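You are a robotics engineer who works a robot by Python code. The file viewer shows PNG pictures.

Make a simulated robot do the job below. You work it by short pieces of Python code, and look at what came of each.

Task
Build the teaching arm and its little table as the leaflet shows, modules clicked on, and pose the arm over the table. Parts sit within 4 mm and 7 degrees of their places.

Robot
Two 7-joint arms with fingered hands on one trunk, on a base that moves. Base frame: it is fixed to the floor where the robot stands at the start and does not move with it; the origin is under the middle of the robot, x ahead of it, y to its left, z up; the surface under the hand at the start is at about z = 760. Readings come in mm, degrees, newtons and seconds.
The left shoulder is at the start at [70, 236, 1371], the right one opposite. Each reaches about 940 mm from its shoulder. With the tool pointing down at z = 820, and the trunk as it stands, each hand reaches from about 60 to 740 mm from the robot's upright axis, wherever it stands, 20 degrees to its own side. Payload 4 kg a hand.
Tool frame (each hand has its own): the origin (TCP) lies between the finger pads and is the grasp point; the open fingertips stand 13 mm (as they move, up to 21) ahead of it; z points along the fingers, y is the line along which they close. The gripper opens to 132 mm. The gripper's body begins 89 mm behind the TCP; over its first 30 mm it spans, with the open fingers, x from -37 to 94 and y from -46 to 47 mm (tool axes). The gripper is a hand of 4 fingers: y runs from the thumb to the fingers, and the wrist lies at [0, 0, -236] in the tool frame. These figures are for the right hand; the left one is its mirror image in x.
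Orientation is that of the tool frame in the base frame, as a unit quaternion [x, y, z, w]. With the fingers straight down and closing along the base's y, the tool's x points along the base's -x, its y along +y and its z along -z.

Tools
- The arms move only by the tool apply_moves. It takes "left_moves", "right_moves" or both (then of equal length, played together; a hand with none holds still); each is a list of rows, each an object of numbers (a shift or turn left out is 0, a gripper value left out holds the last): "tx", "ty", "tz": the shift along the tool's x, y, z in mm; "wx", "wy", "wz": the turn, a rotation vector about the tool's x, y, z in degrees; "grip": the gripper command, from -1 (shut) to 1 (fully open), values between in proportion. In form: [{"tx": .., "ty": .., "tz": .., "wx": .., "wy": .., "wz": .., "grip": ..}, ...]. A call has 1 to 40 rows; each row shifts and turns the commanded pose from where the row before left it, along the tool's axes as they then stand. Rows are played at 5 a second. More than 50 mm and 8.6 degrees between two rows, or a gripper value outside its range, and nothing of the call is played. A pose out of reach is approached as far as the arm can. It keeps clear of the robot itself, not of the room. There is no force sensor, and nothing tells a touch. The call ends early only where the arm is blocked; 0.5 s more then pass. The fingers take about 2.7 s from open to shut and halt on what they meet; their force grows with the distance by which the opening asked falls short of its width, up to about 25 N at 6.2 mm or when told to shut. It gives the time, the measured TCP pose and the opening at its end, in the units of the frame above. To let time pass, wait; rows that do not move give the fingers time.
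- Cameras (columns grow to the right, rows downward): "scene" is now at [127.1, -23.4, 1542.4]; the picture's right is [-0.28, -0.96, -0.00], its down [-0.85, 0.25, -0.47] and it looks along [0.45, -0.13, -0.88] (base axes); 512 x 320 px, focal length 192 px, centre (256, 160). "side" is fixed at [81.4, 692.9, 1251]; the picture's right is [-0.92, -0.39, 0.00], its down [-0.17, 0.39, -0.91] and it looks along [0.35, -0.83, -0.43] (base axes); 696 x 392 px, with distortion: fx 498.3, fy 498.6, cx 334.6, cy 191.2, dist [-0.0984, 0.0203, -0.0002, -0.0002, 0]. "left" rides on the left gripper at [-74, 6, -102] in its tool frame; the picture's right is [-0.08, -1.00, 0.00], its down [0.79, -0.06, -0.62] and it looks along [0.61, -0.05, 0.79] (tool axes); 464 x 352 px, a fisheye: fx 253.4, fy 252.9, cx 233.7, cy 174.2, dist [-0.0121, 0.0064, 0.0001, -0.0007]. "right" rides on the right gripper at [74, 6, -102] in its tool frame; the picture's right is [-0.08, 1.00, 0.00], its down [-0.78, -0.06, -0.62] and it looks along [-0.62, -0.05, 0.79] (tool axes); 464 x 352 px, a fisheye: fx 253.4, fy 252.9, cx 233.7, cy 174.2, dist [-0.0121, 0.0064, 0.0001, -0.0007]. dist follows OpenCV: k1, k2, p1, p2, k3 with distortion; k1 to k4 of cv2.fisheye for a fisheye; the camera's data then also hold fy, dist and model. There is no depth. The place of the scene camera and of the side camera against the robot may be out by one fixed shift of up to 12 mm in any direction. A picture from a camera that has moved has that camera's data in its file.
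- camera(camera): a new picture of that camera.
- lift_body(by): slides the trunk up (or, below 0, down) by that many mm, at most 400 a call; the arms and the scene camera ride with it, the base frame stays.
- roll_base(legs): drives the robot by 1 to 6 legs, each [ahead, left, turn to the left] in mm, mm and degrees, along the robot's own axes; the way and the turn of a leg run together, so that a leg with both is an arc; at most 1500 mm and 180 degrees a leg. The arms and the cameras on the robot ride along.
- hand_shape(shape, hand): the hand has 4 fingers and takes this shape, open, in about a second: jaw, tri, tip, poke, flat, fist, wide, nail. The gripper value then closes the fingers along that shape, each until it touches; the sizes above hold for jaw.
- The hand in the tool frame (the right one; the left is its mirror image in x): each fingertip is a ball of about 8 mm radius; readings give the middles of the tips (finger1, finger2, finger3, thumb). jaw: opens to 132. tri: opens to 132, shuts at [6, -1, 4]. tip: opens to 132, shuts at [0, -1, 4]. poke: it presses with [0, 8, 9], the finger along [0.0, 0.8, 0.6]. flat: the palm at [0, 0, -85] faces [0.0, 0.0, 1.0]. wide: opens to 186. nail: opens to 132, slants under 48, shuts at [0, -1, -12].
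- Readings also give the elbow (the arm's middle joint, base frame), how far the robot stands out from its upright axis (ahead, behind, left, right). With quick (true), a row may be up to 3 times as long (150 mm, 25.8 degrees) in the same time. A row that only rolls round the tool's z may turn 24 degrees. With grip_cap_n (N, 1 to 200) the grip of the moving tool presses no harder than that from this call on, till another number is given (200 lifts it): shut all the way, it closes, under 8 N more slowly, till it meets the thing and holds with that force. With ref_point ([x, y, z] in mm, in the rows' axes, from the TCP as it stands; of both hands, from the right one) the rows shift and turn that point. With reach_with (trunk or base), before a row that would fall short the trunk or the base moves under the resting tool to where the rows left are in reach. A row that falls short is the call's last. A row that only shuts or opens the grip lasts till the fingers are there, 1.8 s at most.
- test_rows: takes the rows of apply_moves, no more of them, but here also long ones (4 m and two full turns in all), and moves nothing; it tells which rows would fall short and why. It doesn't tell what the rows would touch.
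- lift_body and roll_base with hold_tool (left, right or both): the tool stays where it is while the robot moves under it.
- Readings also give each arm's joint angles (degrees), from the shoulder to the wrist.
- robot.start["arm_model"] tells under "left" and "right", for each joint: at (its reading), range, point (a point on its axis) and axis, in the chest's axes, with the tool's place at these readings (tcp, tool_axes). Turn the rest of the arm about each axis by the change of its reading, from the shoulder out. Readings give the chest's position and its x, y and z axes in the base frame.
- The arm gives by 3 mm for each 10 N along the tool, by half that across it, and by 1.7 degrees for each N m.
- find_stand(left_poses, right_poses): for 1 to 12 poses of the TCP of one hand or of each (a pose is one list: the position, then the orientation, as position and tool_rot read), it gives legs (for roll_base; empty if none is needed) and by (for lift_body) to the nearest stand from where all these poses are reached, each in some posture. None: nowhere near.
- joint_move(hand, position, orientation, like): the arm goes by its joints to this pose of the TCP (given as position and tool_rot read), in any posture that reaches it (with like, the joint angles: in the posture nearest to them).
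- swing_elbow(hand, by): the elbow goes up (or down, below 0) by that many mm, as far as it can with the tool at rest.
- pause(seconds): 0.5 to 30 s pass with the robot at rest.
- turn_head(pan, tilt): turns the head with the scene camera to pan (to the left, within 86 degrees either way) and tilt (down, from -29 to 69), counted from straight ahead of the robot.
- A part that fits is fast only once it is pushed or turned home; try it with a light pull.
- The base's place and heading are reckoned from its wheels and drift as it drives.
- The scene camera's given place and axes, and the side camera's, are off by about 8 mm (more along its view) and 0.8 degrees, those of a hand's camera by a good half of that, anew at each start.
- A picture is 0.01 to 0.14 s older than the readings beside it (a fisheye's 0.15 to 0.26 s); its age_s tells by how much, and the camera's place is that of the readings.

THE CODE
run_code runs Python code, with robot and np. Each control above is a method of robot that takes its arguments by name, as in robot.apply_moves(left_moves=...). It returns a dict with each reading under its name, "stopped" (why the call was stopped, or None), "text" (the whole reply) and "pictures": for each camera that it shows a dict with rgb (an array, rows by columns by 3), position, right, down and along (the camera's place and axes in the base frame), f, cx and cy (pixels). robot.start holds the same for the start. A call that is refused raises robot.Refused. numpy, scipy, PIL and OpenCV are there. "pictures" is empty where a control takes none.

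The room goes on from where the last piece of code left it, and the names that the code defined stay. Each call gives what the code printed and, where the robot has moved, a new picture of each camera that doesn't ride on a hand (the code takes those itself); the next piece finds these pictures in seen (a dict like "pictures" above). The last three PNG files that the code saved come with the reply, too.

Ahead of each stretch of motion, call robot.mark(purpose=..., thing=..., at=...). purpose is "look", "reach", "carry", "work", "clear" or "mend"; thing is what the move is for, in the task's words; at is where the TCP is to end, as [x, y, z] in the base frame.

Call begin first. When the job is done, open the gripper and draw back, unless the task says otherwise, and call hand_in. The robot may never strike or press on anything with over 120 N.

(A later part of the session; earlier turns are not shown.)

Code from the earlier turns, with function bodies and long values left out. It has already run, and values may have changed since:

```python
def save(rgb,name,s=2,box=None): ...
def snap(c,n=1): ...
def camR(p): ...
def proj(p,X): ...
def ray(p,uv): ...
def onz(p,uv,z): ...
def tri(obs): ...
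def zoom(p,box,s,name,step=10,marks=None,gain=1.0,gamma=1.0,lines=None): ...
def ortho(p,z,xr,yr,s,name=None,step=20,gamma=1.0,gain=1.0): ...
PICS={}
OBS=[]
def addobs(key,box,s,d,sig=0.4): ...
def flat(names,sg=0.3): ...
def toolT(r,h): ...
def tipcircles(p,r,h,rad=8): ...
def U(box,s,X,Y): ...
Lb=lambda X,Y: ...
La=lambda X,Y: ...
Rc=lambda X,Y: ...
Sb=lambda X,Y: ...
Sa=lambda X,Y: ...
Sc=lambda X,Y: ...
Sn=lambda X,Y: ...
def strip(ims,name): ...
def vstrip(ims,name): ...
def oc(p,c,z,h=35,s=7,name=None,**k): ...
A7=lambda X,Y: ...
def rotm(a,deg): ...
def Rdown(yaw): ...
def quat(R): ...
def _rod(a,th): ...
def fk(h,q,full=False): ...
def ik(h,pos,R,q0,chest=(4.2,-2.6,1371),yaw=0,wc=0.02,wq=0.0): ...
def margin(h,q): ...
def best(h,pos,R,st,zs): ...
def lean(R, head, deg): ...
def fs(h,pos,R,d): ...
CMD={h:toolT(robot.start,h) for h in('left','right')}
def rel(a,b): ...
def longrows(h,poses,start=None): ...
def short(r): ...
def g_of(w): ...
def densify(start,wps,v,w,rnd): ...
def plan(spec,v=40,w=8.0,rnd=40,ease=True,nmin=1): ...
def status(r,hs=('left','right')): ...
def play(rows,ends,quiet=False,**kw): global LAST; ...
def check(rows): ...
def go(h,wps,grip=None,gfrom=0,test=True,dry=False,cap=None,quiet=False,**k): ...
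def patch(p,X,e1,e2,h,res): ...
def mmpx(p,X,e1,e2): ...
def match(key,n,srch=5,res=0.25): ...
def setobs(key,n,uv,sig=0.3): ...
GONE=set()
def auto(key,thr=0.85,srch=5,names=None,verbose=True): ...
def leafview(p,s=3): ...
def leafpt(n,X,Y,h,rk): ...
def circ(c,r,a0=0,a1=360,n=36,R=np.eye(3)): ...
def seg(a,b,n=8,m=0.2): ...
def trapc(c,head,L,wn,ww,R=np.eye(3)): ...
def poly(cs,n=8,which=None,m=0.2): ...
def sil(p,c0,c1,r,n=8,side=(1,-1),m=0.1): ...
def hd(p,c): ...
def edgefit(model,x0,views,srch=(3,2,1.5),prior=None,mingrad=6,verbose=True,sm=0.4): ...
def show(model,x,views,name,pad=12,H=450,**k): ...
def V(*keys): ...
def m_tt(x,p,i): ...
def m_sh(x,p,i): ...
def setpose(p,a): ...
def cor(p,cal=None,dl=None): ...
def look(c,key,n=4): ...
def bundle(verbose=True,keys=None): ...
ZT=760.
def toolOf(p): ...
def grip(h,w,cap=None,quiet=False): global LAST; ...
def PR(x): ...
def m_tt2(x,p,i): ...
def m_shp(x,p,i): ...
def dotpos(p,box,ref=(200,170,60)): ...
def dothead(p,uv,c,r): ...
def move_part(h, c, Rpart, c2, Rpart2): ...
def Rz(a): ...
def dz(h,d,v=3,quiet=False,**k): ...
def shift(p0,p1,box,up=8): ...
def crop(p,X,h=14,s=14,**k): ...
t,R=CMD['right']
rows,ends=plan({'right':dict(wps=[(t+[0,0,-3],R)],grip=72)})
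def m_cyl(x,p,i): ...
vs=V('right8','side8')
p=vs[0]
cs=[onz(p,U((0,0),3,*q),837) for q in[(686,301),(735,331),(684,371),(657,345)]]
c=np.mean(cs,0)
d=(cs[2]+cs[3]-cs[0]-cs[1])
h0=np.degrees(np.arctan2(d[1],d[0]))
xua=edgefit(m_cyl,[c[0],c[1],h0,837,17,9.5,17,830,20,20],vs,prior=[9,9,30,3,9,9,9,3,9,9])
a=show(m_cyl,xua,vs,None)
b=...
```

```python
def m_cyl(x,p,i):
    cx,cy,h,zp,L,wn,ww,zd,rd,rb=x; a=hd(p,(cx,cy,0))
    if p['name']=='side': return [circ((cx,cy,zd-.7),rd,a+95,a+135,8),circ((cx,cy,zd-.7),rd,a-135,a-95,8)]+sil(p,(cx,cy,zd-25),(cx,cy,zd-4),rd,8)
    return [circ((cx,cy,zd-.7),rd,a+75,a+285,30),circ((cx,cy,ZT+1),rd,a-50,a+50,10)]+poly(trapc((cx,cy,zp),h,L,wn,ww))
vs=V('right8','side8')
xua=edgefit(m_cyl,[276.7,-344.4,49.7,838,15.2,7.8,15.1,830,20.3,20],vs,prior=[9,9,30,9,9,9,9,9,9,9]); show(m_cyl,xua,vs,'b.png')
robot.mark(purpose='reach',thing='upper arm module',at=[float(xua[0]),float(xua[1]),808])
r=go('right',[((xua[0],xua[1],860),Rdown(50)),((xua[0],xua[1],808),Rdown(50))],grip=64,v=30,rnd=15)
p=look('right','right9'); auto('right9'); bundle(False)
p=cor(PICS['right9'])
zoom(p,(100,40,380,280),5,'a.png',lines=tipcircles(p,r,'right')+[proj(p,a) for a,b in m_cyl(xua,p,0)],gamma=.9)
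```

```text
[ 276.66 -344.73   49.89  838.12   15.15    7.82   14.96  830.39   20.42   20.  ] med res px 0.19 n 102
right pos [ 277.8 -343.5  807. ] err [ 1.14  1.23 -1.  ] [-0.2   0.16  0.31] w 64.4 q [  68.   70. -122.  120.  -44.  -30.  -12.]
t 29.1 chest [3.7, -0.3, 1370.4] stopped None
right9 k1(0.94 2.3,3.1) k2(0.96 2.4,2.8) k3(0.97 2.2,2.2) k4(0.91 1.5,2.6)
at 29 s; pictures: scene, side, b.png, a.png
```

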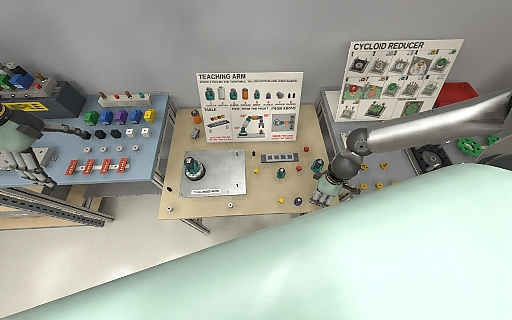

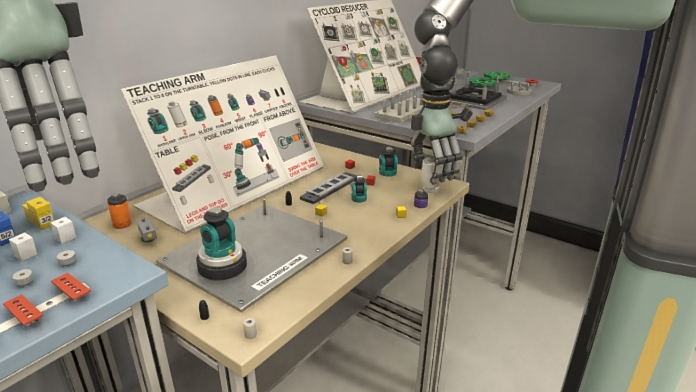

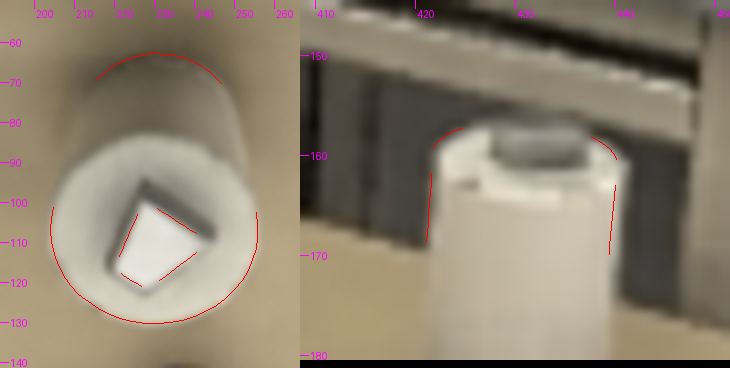

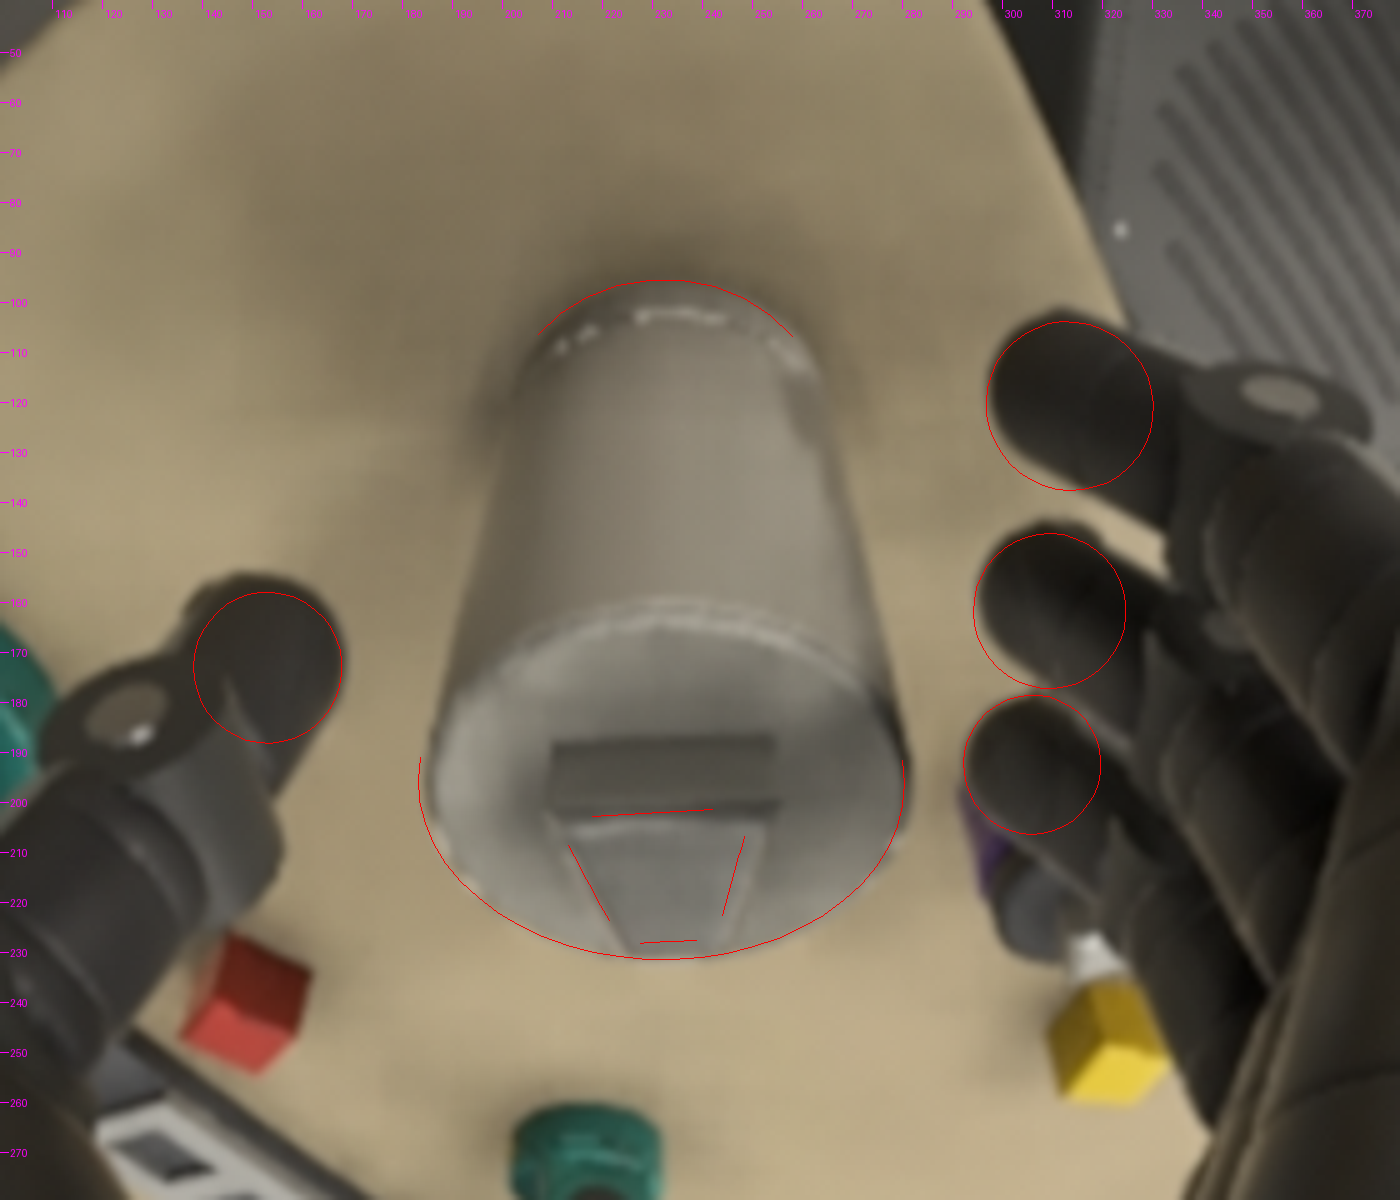

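```python
r=grip('right',0)
p=look('right','right10')
TT=np.array([530.6,110.5])
Rp=Rdown(50+165-49.9); off=Rp@np.array([0,-1.5,0]); tgt=np.array([TT[0]-off[0],TT[1]-off[1],960])
robot.mark(purpose='carry',thing='upper arm module',at=[float(tgt[0]),float(tgt[1]),916.5])
t,R=CMD['right']
r=go('right',[((t[0],t[1],915),R),((400,-130,975),Rdown(108)),((tgt[0],tgt[1],985),Rp),(tgt,Rp)],v=40,rnd=30)
print(r['right_fingertips'])
p=look('right','right11'); s=look('side','side11',6); auto('right11')
zoom(p,(0,0,464,352),3,'a.png',step=20,gamma=.9)
strip([zoom(PICS['right10'],(140,70,330,260),4,None,gamma=.9),zoom(s,(170,110,270,260),7,None,gamma=.9)],'b.png')
```

```text
right pos [ 277.9 -343.4  807.1] err [ 1.24  1.33 -0.9 ] [-0.2   0.16  0.31] w 34.7 q [  68.   70. -122.  120.  -44.  -30.  -12.]
t 30.8 chest [3.6, -0.3, 1370.4] stopped None
[[23.0, 19.3, 5.0], [-0.2, 28.6, 5.5], [-23.5, 18.6, 4.0], [-0.3, -30.1, 4.1]]
right pos [528.9 110.1 958.5] err [-1.31  1.05 -1.5 ] [ 0.23 -0.03 -0.03] w 27.8 q [  94.  -12. -117.   66.  -65.   14.  -85.]
t 35.8 chest [5.2, 2.0, 1369.7] stopped None
[[23.3, 14.2, 5.6], [0.0, 24.7, 5.2], [-23.3, 9.8, 5.3], [0.2, -27.8, 2.9]]
right11 hL(0.98 -1.6,0.1)
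at 36 s; pictures: scene, side, a.png, b.png
```

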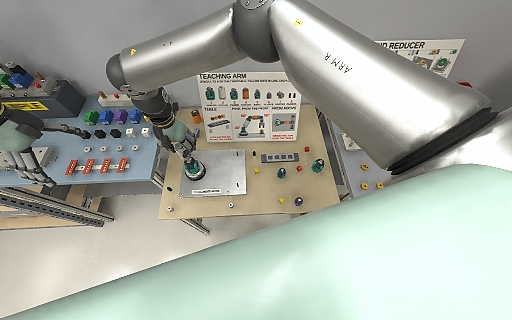

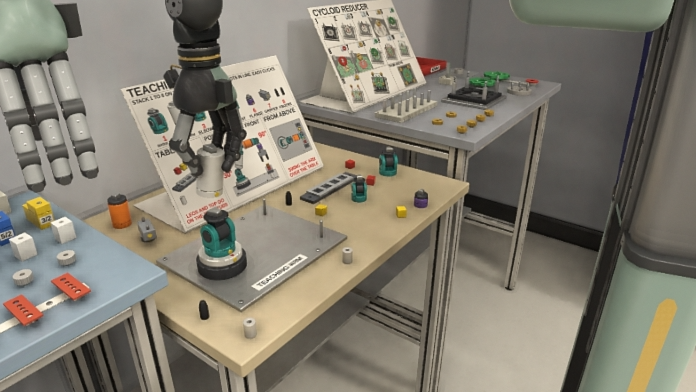

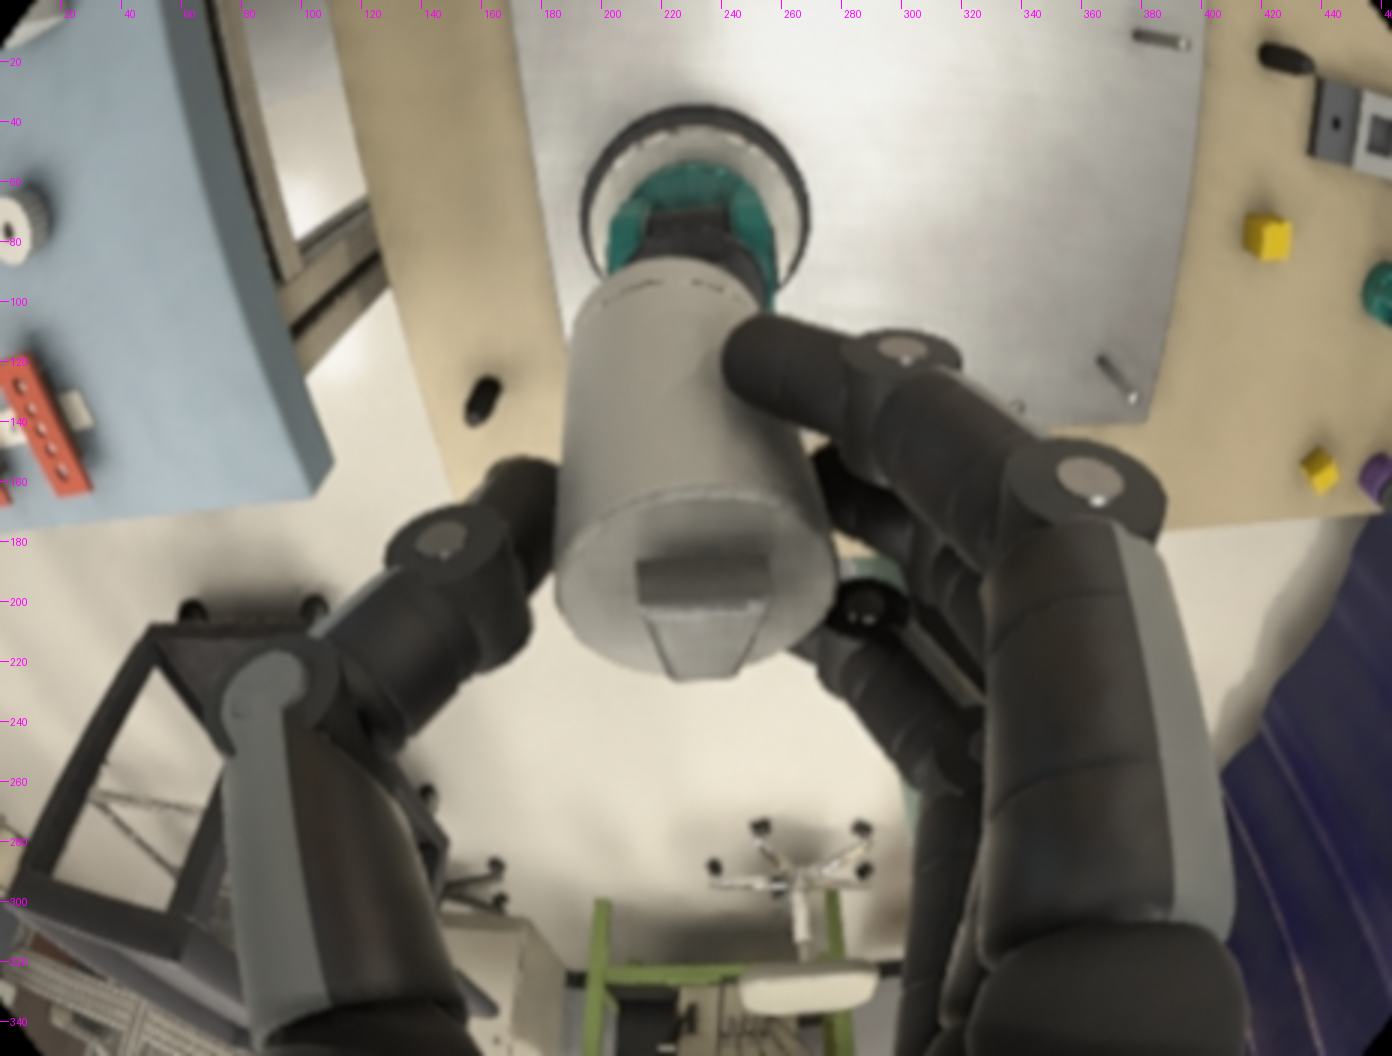

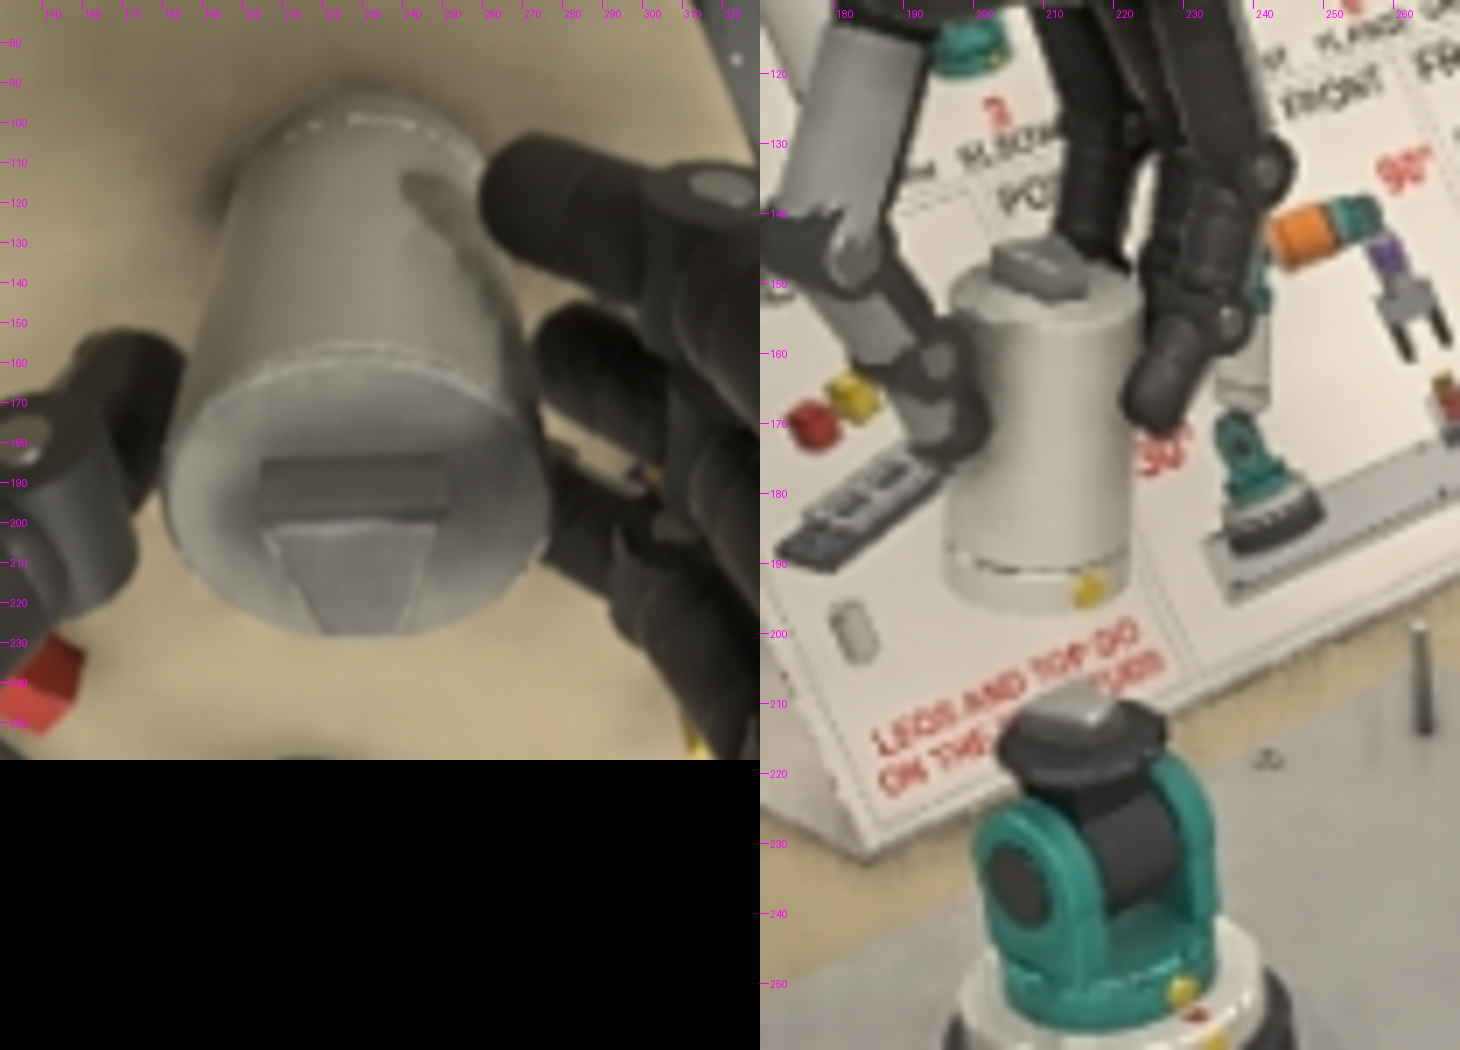

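```python
addobs('right11',(0,0),3,dict(stB=(1184,43),stBb=(1139,35),stF=(1133,398),stFb=(1103,359),sFR=(1019,407),y1=(1274,245),y2=(1324,476),pFR=(1147,422)),0.6)
l=look('left','left11',6); auto('left11',.85,7); bundle()
def m_uap(x,p,i):
    c=np.array(x[:3]); R=PR(x); z=R[:,2]; a=hd(p,c); r=20.2
    if p['name']=='side': return [circ(c+z*.7,r,a-70,a+70,14,R),circ(c+z*8.5,r,a-60,a+60,10,R)]+sil(p,c+z*4,c+z*30,r,8)+sil(p,c+z*60,c+z*68,r,4,(-1,))+[circ(c+z*69.5,r,a-140,a-95,6,R)]
    if p['name']=='left': return [circ(c+z*.7,r,a-70,a+70,14,R)]+sil(p,c+z*2,c+z*25,r,8)
    return [circ(c+z*.7,r,a-65,a+20,16,R),circ(c+z*69.5,r,a+85,a+140,10,R),circ(c+z*69.5,r,a-140,a-85,10,R)]+sil(p,c+z*3,c+z*36,r,10,(SIDE,))+poly(trapc(c+z*70,x[3],18.3,10.5,19,R),which=[2],n=10,m=.1)+poly(trapc(c+z*78,x[3],16.6,9,17,R),which=[0],n=6,m=.15)
SIDE=-1
print('ref'); vr=V('right9'); xr=edgefit(m_uap,[xua[0],xua[1],760,49.9,0,0],vr,prior=[9,9,.1,30,.1,.1]); a=show(m_uap,xr,vr,None)
vs=V('right11','side11')
b0=tri([(vs[0],U((0,0),3,668,335)),(vs[1],U((170,110),7,1036-760,578))]); print(b0)
xp=edgefit(m_uap,[b0[0][0],b0[0][1],b0[0][2],165,6,0],vs,srch=(6,4,3,2,1.5),prior=[19,19,9,30,19,19]); b=show(m_uap,xp,vs+V('left11'),None,H=600)
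vstrip([a,b],'a.png')
```

```text
left11 legL(0.96 1.2,-0.4) Lel(0.94 -2.6,1.0)
scene [ 5.54  4.26 11.21 -0.12  1.04  1.05] +- [4.55 5.74 1.85 0.39 0.31 0.16]
side [ 7.67  1.14  0.36 -0.44  0.07  0.57] +- [1.77 1.89 1.61 0.09 0.1  0.1 ]
left [-1.43 -0.37  4.71 -0.45 -0.04  0.41] +- [0.75 0.59 0.83 0.11 0.11 0.1 ]
right [ 1.94 -3.43  2.41 -0.41 -0.15  0.37] +- [0.42 0.44 0.68 0.07 0.08 0.07]
{'stF': [413.1, -43.2, 803.1], 'stB': [556.1, -81.3, 803.2], 'tri': [501.4, 117.7, 803.4], 'y1': [456.8, -140.6, 777.5]} [0.45 0.46 0.83]
ref
[ 276.59 -343.36  760.01   48.36   -0.      0.02] med res px 0.23 n 55
(array([538.14, 111.36, 907.99]), [array([1.6, 0.9]), array([-0.7,  0.2])])
[536.05 112.18 907.02 155.11   4.98  -0.88] med res px 0.21 n 73
at 36 s; pictures: a.png
```

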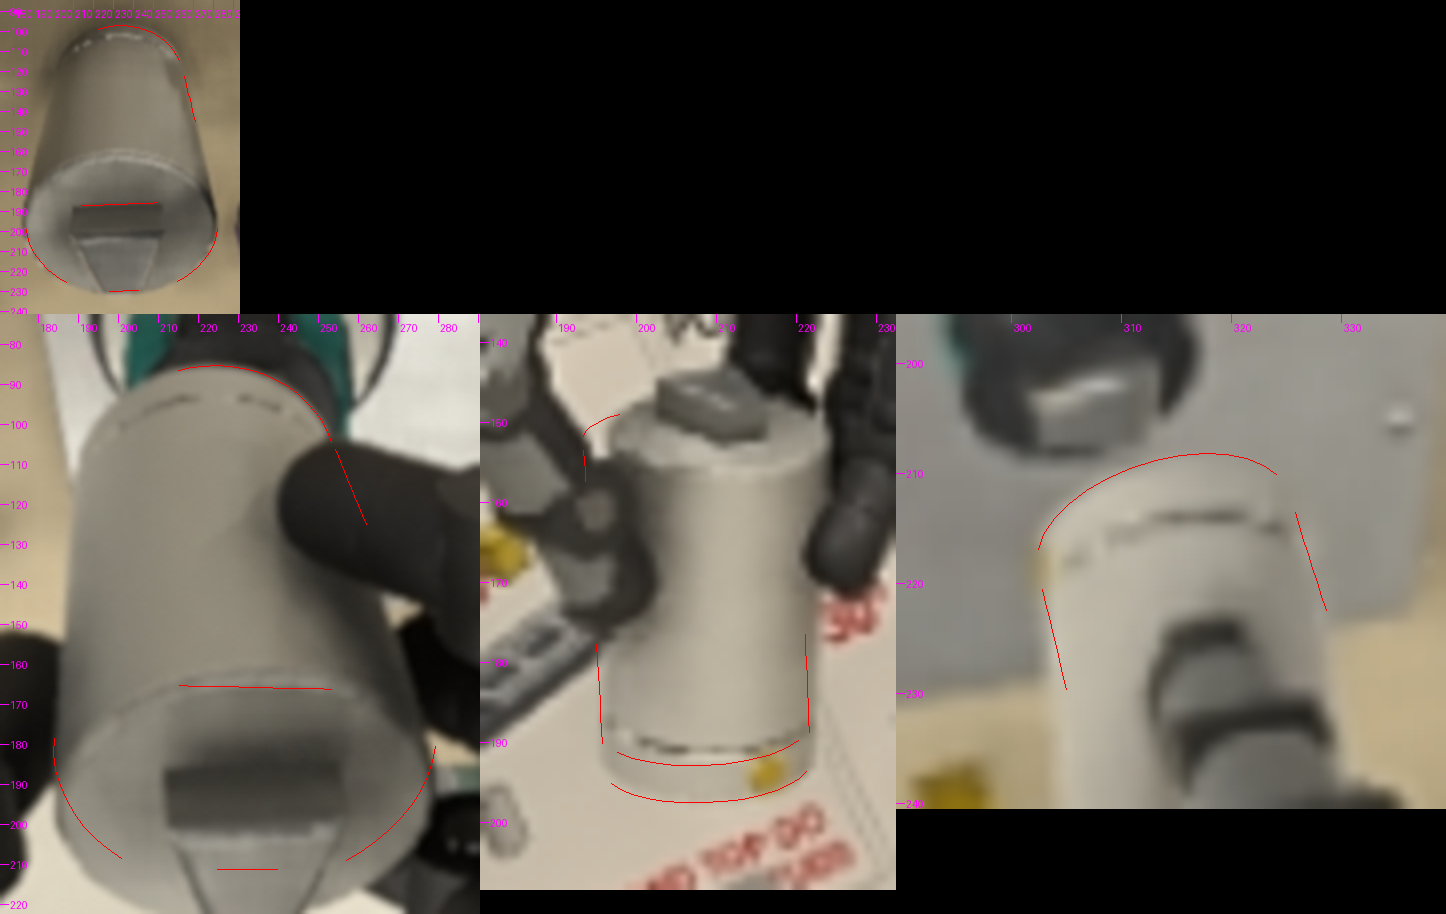

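```python
SIDE=1
def m_uap(x,p,i):
    c=np.array(x[:3]); R=PR(x); z=R[:,2]; a=hd(p,c); r=20.2
    if p['name']=='side': return [circ(c+z*.7,r,a-70,a+70,14,R)]+sil(p,c+z*4,c+z*30,r,8)+sil(p,c+z*62,c+z*69,r,4,(-1,))+[circ(c+z*69.5,r,a-140,a-95,6,R),circ(c+z*69.5,r,a+85,a+120,5,R)]
    if p['name']=='left': return [circ(c+z*.7,r,a-70,a+70,14,R)]+sil(p,c+z*2,c+z*60,r,14)
    return [circ(c+z*.7,r,a-65,a+65,20,R),circ(c+z*69.5,r,a+85,a+140,10,R),circ(c+z*69.5,r,a-140,a-85,10,R)]+sil(p,c+z*3,c+z*36,r,10,(SIDE,))+poly(trapc(c+z*70,x[3],18.3,10.5,19,R),which=[2],n=10,m=.1)+poly(trapc(c+z*78,x[3],16.6,9,17,R),which=[0],n=6,m=.15)
print('ref'); vr=V('right9'); xr=edgefit(m_uap,[xua[0],xua[1],760,49.9,0,0],vr,prior=[9,9,.1,30,.1,.1])
vs=V('right11','side11','left11')
def axis_init(b,t,head):
    z=(t-b)/np.linalg.norm(t-b); return [b[0],b[1],b[2],head,np.degrees(-z[1]),np.degrees(z[0])]
t0=tri([(vs[0],U((0,0),3,697,582)),(vs[1],U((170,110),7,1047-760,290))]); print(t0)
x0=axis_init(b0[0],t0[0],165); print(x0)
xp=edgefit(m_uap,x0,vs,srch=(4,3,2,1.5),prior=[19,19,9,30,19,19]); b=show(m_uap,xp,vs,None,H=600)
def m_top(x,p,i):
    cx,cy,z,h=x; a=hd(p,(cx,cy,0)); rd=20.2
    if p['name']=='right': return [circ((cx,cy,z-.7),rd,a-70,a+70,20)]
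    return [circ((cx,cy,z-.7),rd,a+80,a+135,8),circ((cx,cy,z-.7),rd,a-135,a-80,8)]+poly(trapc((cx,cy,z+9),h,19.1,10.7,19.1))
v2=V('side11','left11')
xt=edgefit(m_top,[530.6,110.5,868.5,165],v2); a=show(m_top,xt,v2+V('right11'),None)
vstrip([a,b],'a.png')
```

```text
ref
[ 276.64 -343.41  760.01   48.29   -0.01    0.01] med res px 0.28 n 51
(array([528.9 , 107.14, 977.49]), [array([3.3, 2. ]), array([-1. ,  0.5])])
[np.float64(538.1384826637083), np.float64(111.35665298389961), np.float64(907.9934722906644), 165, np.float64(3.4428962724976833), np.float64(-7.537128759560504)]
[538.25 112.34 908.92 144.39   2.77  -9.77] med res px 0.29 n 130
[530.71 109.8  867.95 168.24] med res px 0.20 n 89
at 36 s; pictures: a.png
```

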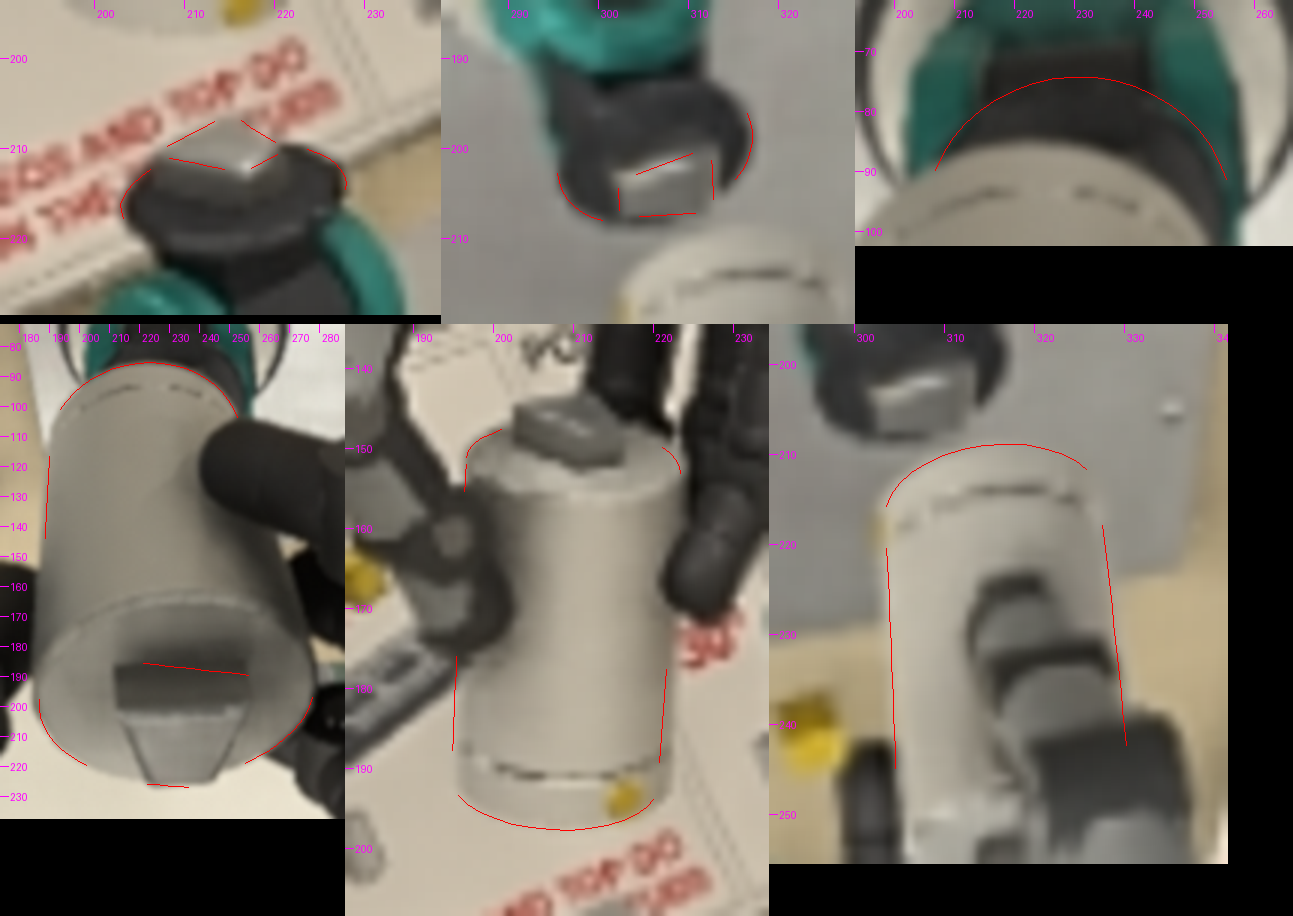

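```python
p=look('right','right12',6); s=look('side','side12',8); l=look('left','left12',8)
print(shift(PICS['right11'],PICS['right12'],(190,78,238,100)),shift(PICS['right11'],PICS['right12'],(205,180,262,230)),shift(PICS['side11'],PICS['side12'],(195,180,222,198)))
for k in('right','left'):
    for o in list(OBS):
        if o[0]==k+'11': setobs(k+'12',o[1],o[2],o[3])
    OBS[:]=[o for o in OBS if o[0]!=k+'11']
for o in list(OBS):
    if o[0]=='left1' and o[1] in('sFL','sBL','sBR','sFR','pFL','pBL','legL','legM','y2','r2'): pass
print(PICS['left1']['given'][0],PICS['left12']['given'][0],shift(PICS['left1'],PICS['left12'],(235,140,265,165)),shift(PICS['left1'],PICS['left12'],(330,130,350,150)))
strip([zoom(p,(170,70,290,240),5,None,gamma=1.3,gain=1.3),zoom(s,(185,135,235,225),10,None,gamma=1.3),zoom(l,(285,185,345,275),10,None,gamma=1.3)],'a.png')
```

```text
(array([0., 0.]), 1.0) (array([0., 0.]), 1.0) (array([0., 0.]), 0.998)
[ 550.9  449.3 1182.6] [ 550.6  450.  1181. ] (array([0.38, 0.  ]), 0.956) (array([0.  , 0.12]), 0.981)
at 36 s; pictures: a.png
```

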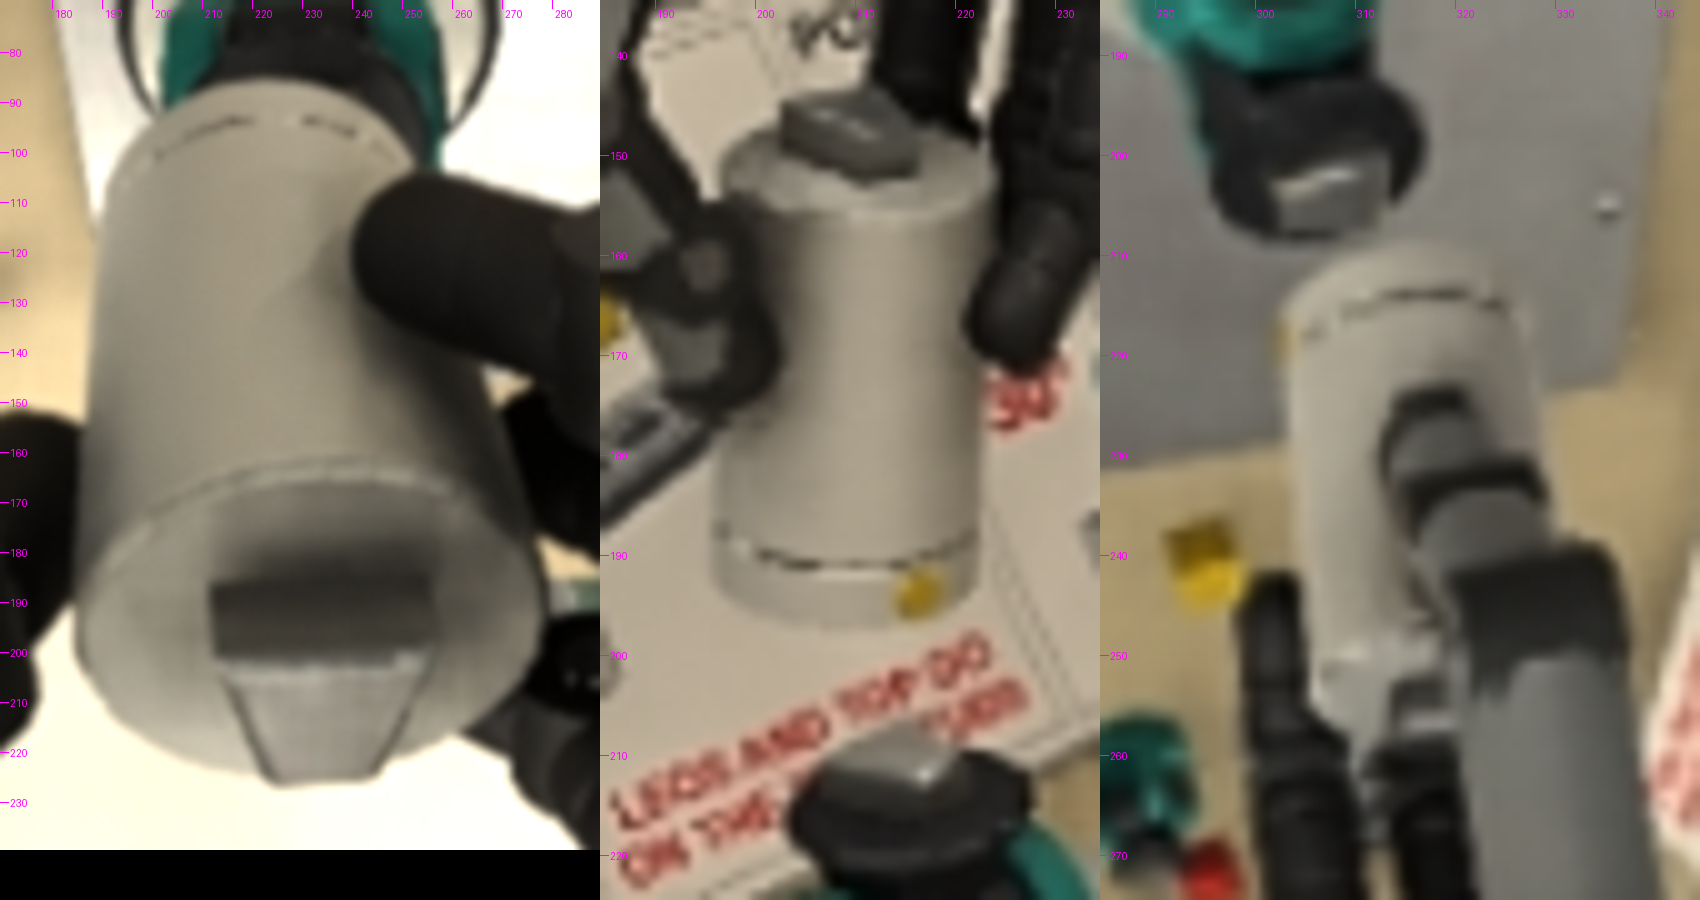

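```python
def copyobs(src,dst,h=5,thr=.9):
    n=0
    for o in list(OBS):
        if o[0]==src and o[1] not in GONE:
            u,v=np.round(o[2]).astype(int); H,W=PICS[src]['rgb'].shape[:2]
            if min(u,v)<h+5 or u>W-h-6 or v>H-h-6: continue
            d,c=shift(PICS[src],PICS[dst],(u-h,v-h,u+h+1,v+h+1))
            if c>thr: setobs(dst,o[1],o[2]+d,o[3]); n+=1
    return n
print(copyobs('left1','left12')); bundle()
vs=V('right12','side12','left12')
x0=[537.5,112,909,161,3.5,-9]
xp=edgefit(m_uap,x0,vs,srch=(3,2,1.5,1),prior=[19,19,9,30,19,19]); b=show(m_uap,xp,vs,None,H=700)
v2=V('side12','left12'); xt=edgefit(m_top,[530.6,110.5,868.5,165],v2)
for sub in([0,1],[0,2],[1,2]): edgefit(m_uap,xp,[vs[i] for i in sub],srch=(2,1.5,1),prior=[19,19,9,30,19,19])
d=dotpos(vs[1],(212,190,221,198)); print(dothead(vs[1],d,np.array(xp[:3])+PR(xp)[:,2]*4,20.2))
b.save('a.png')
```

```text
9
scene [ 5.38  4.53 11.16 -0.1   1.04  1.06] +- [4.55 5.74 1.85 0.39 0.31 0.16]
side [ 7.66  0.91  0.09 -0.45  0.07  0.56] +- [1.75 1.87 1.58 0.09 0.1  0.1 ]
left [-1.51 -0.38  4.79 -0.46 -0.01  0.39] +- [0.74 0.58 0.82 0.11 0.11 0.1 ]
right [ 1.94 -3.43  2.41 -0.41 -0.15  0.37] +- [0.42 0.44 0.67 0.07 0.08 0.07]
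right8 16 med 0.50 max 2.03 [ 0.77  0.82 -1.11 -0.19  0.03 -0.06]
{'stF': [413.1, -43.2, 803.1], 'stB': [556.1, -81.2, 803.2], 'tri': [501.3, 117.8, 803.5], 'y1': [456.8, -140.5, 777.4]} [0.45 0.46 0.83]
[538.25 112.28 909.   159.81   2.72  -9.68] med res px 0.19 n 111
[530.98 109.5  867.82 165.73] med res px 0.21 n 91
[538.39 112.34 909.24 159.47   2.92  -9.5 ] med res px 0.16 n 78
[538.32 112.39 908.8  159.44   2.71 -10.08] med res px 0.11 n 82
[536.68 111.62 908.91 159.81   2.27  -7.88] med res px 0.18 n 77
(np.float64(165.76637999584761), np.float64(911.3113225958034))
at 36 s; pictures: a.png
```

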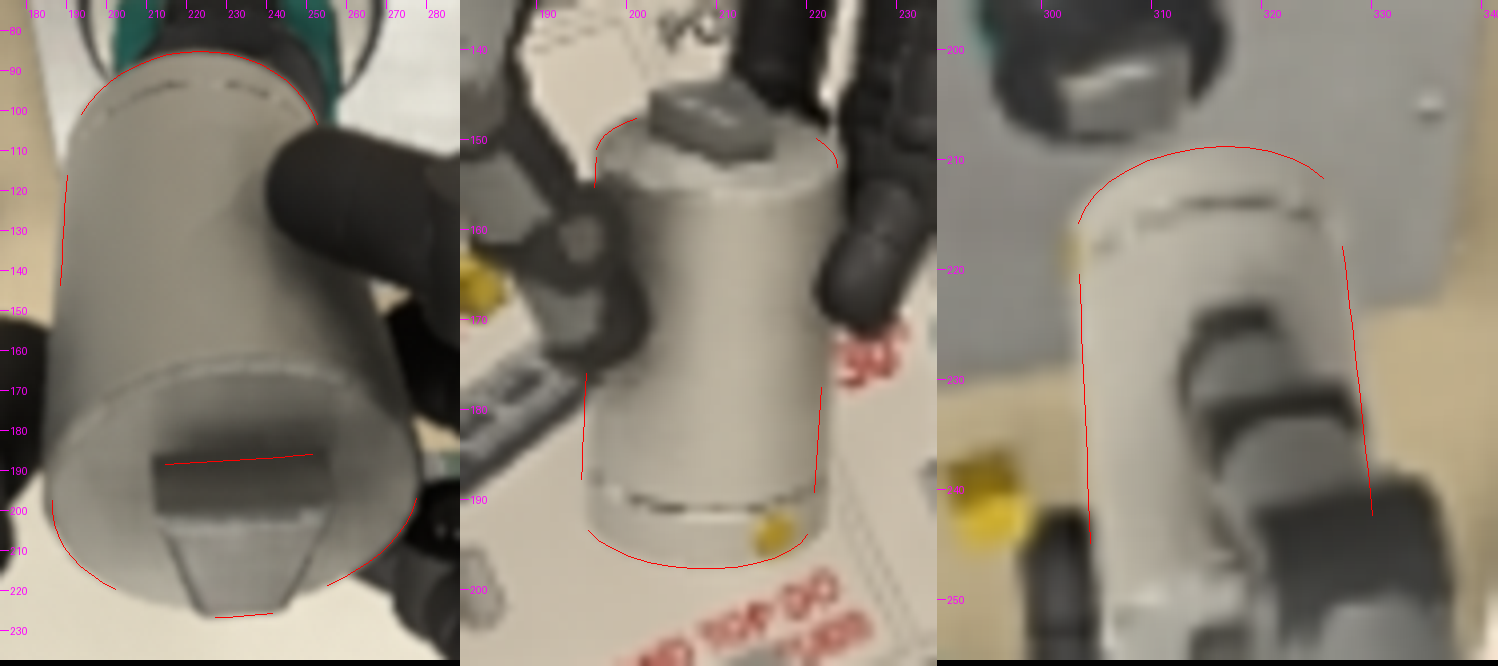

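```python
xm=np.array([537.4,112,909,161,2.6,-8.6])
w1=move_part('right',xm[:3],PR(xm)@Rz(xm[3]),(530.8,110,884),Rz(165.1))
r=go('right',[w1],v=10,w=4)
print(r['right_fingertips'])
p=look('right','right13',6); s=look('side','side13',8); l=look('left','left13',8); auto('right13'); copyobs('left1','left13')
zoom(p,(0,0,464,352),3,'a.png',step=20,gamma=.9)
strip([zoom(p,(170,40,290,240),5,None,gamma=.8),zoom(s,(185,145,245,245),10,None,gamma=.9),zoom(l,(280,170,340,270),10,None,gamma=.9)],'b.png')
```

```text
right pos [531.1 108.7 935.4] err [-0.27 -0.72 -0.18] [ 0.18 -0.27  0.09] w 27.8 q [  88.  -23. -124.   42.  -71.   29. -101.]
t 37.1 chest [5.6, 2.5, 1371.4] stopped None
[[23.3, 14.2, 5.6], [0.0, 24.7, 5.2], [-23.3, 9.8, 5.3], [0.2, -27.8, 2.9]]
right13 k1(0.97 3.1,-1.7) hL(0.97 2.8,-1.2)
at 37 s; pictures: scene, side, a.png, b.png
```

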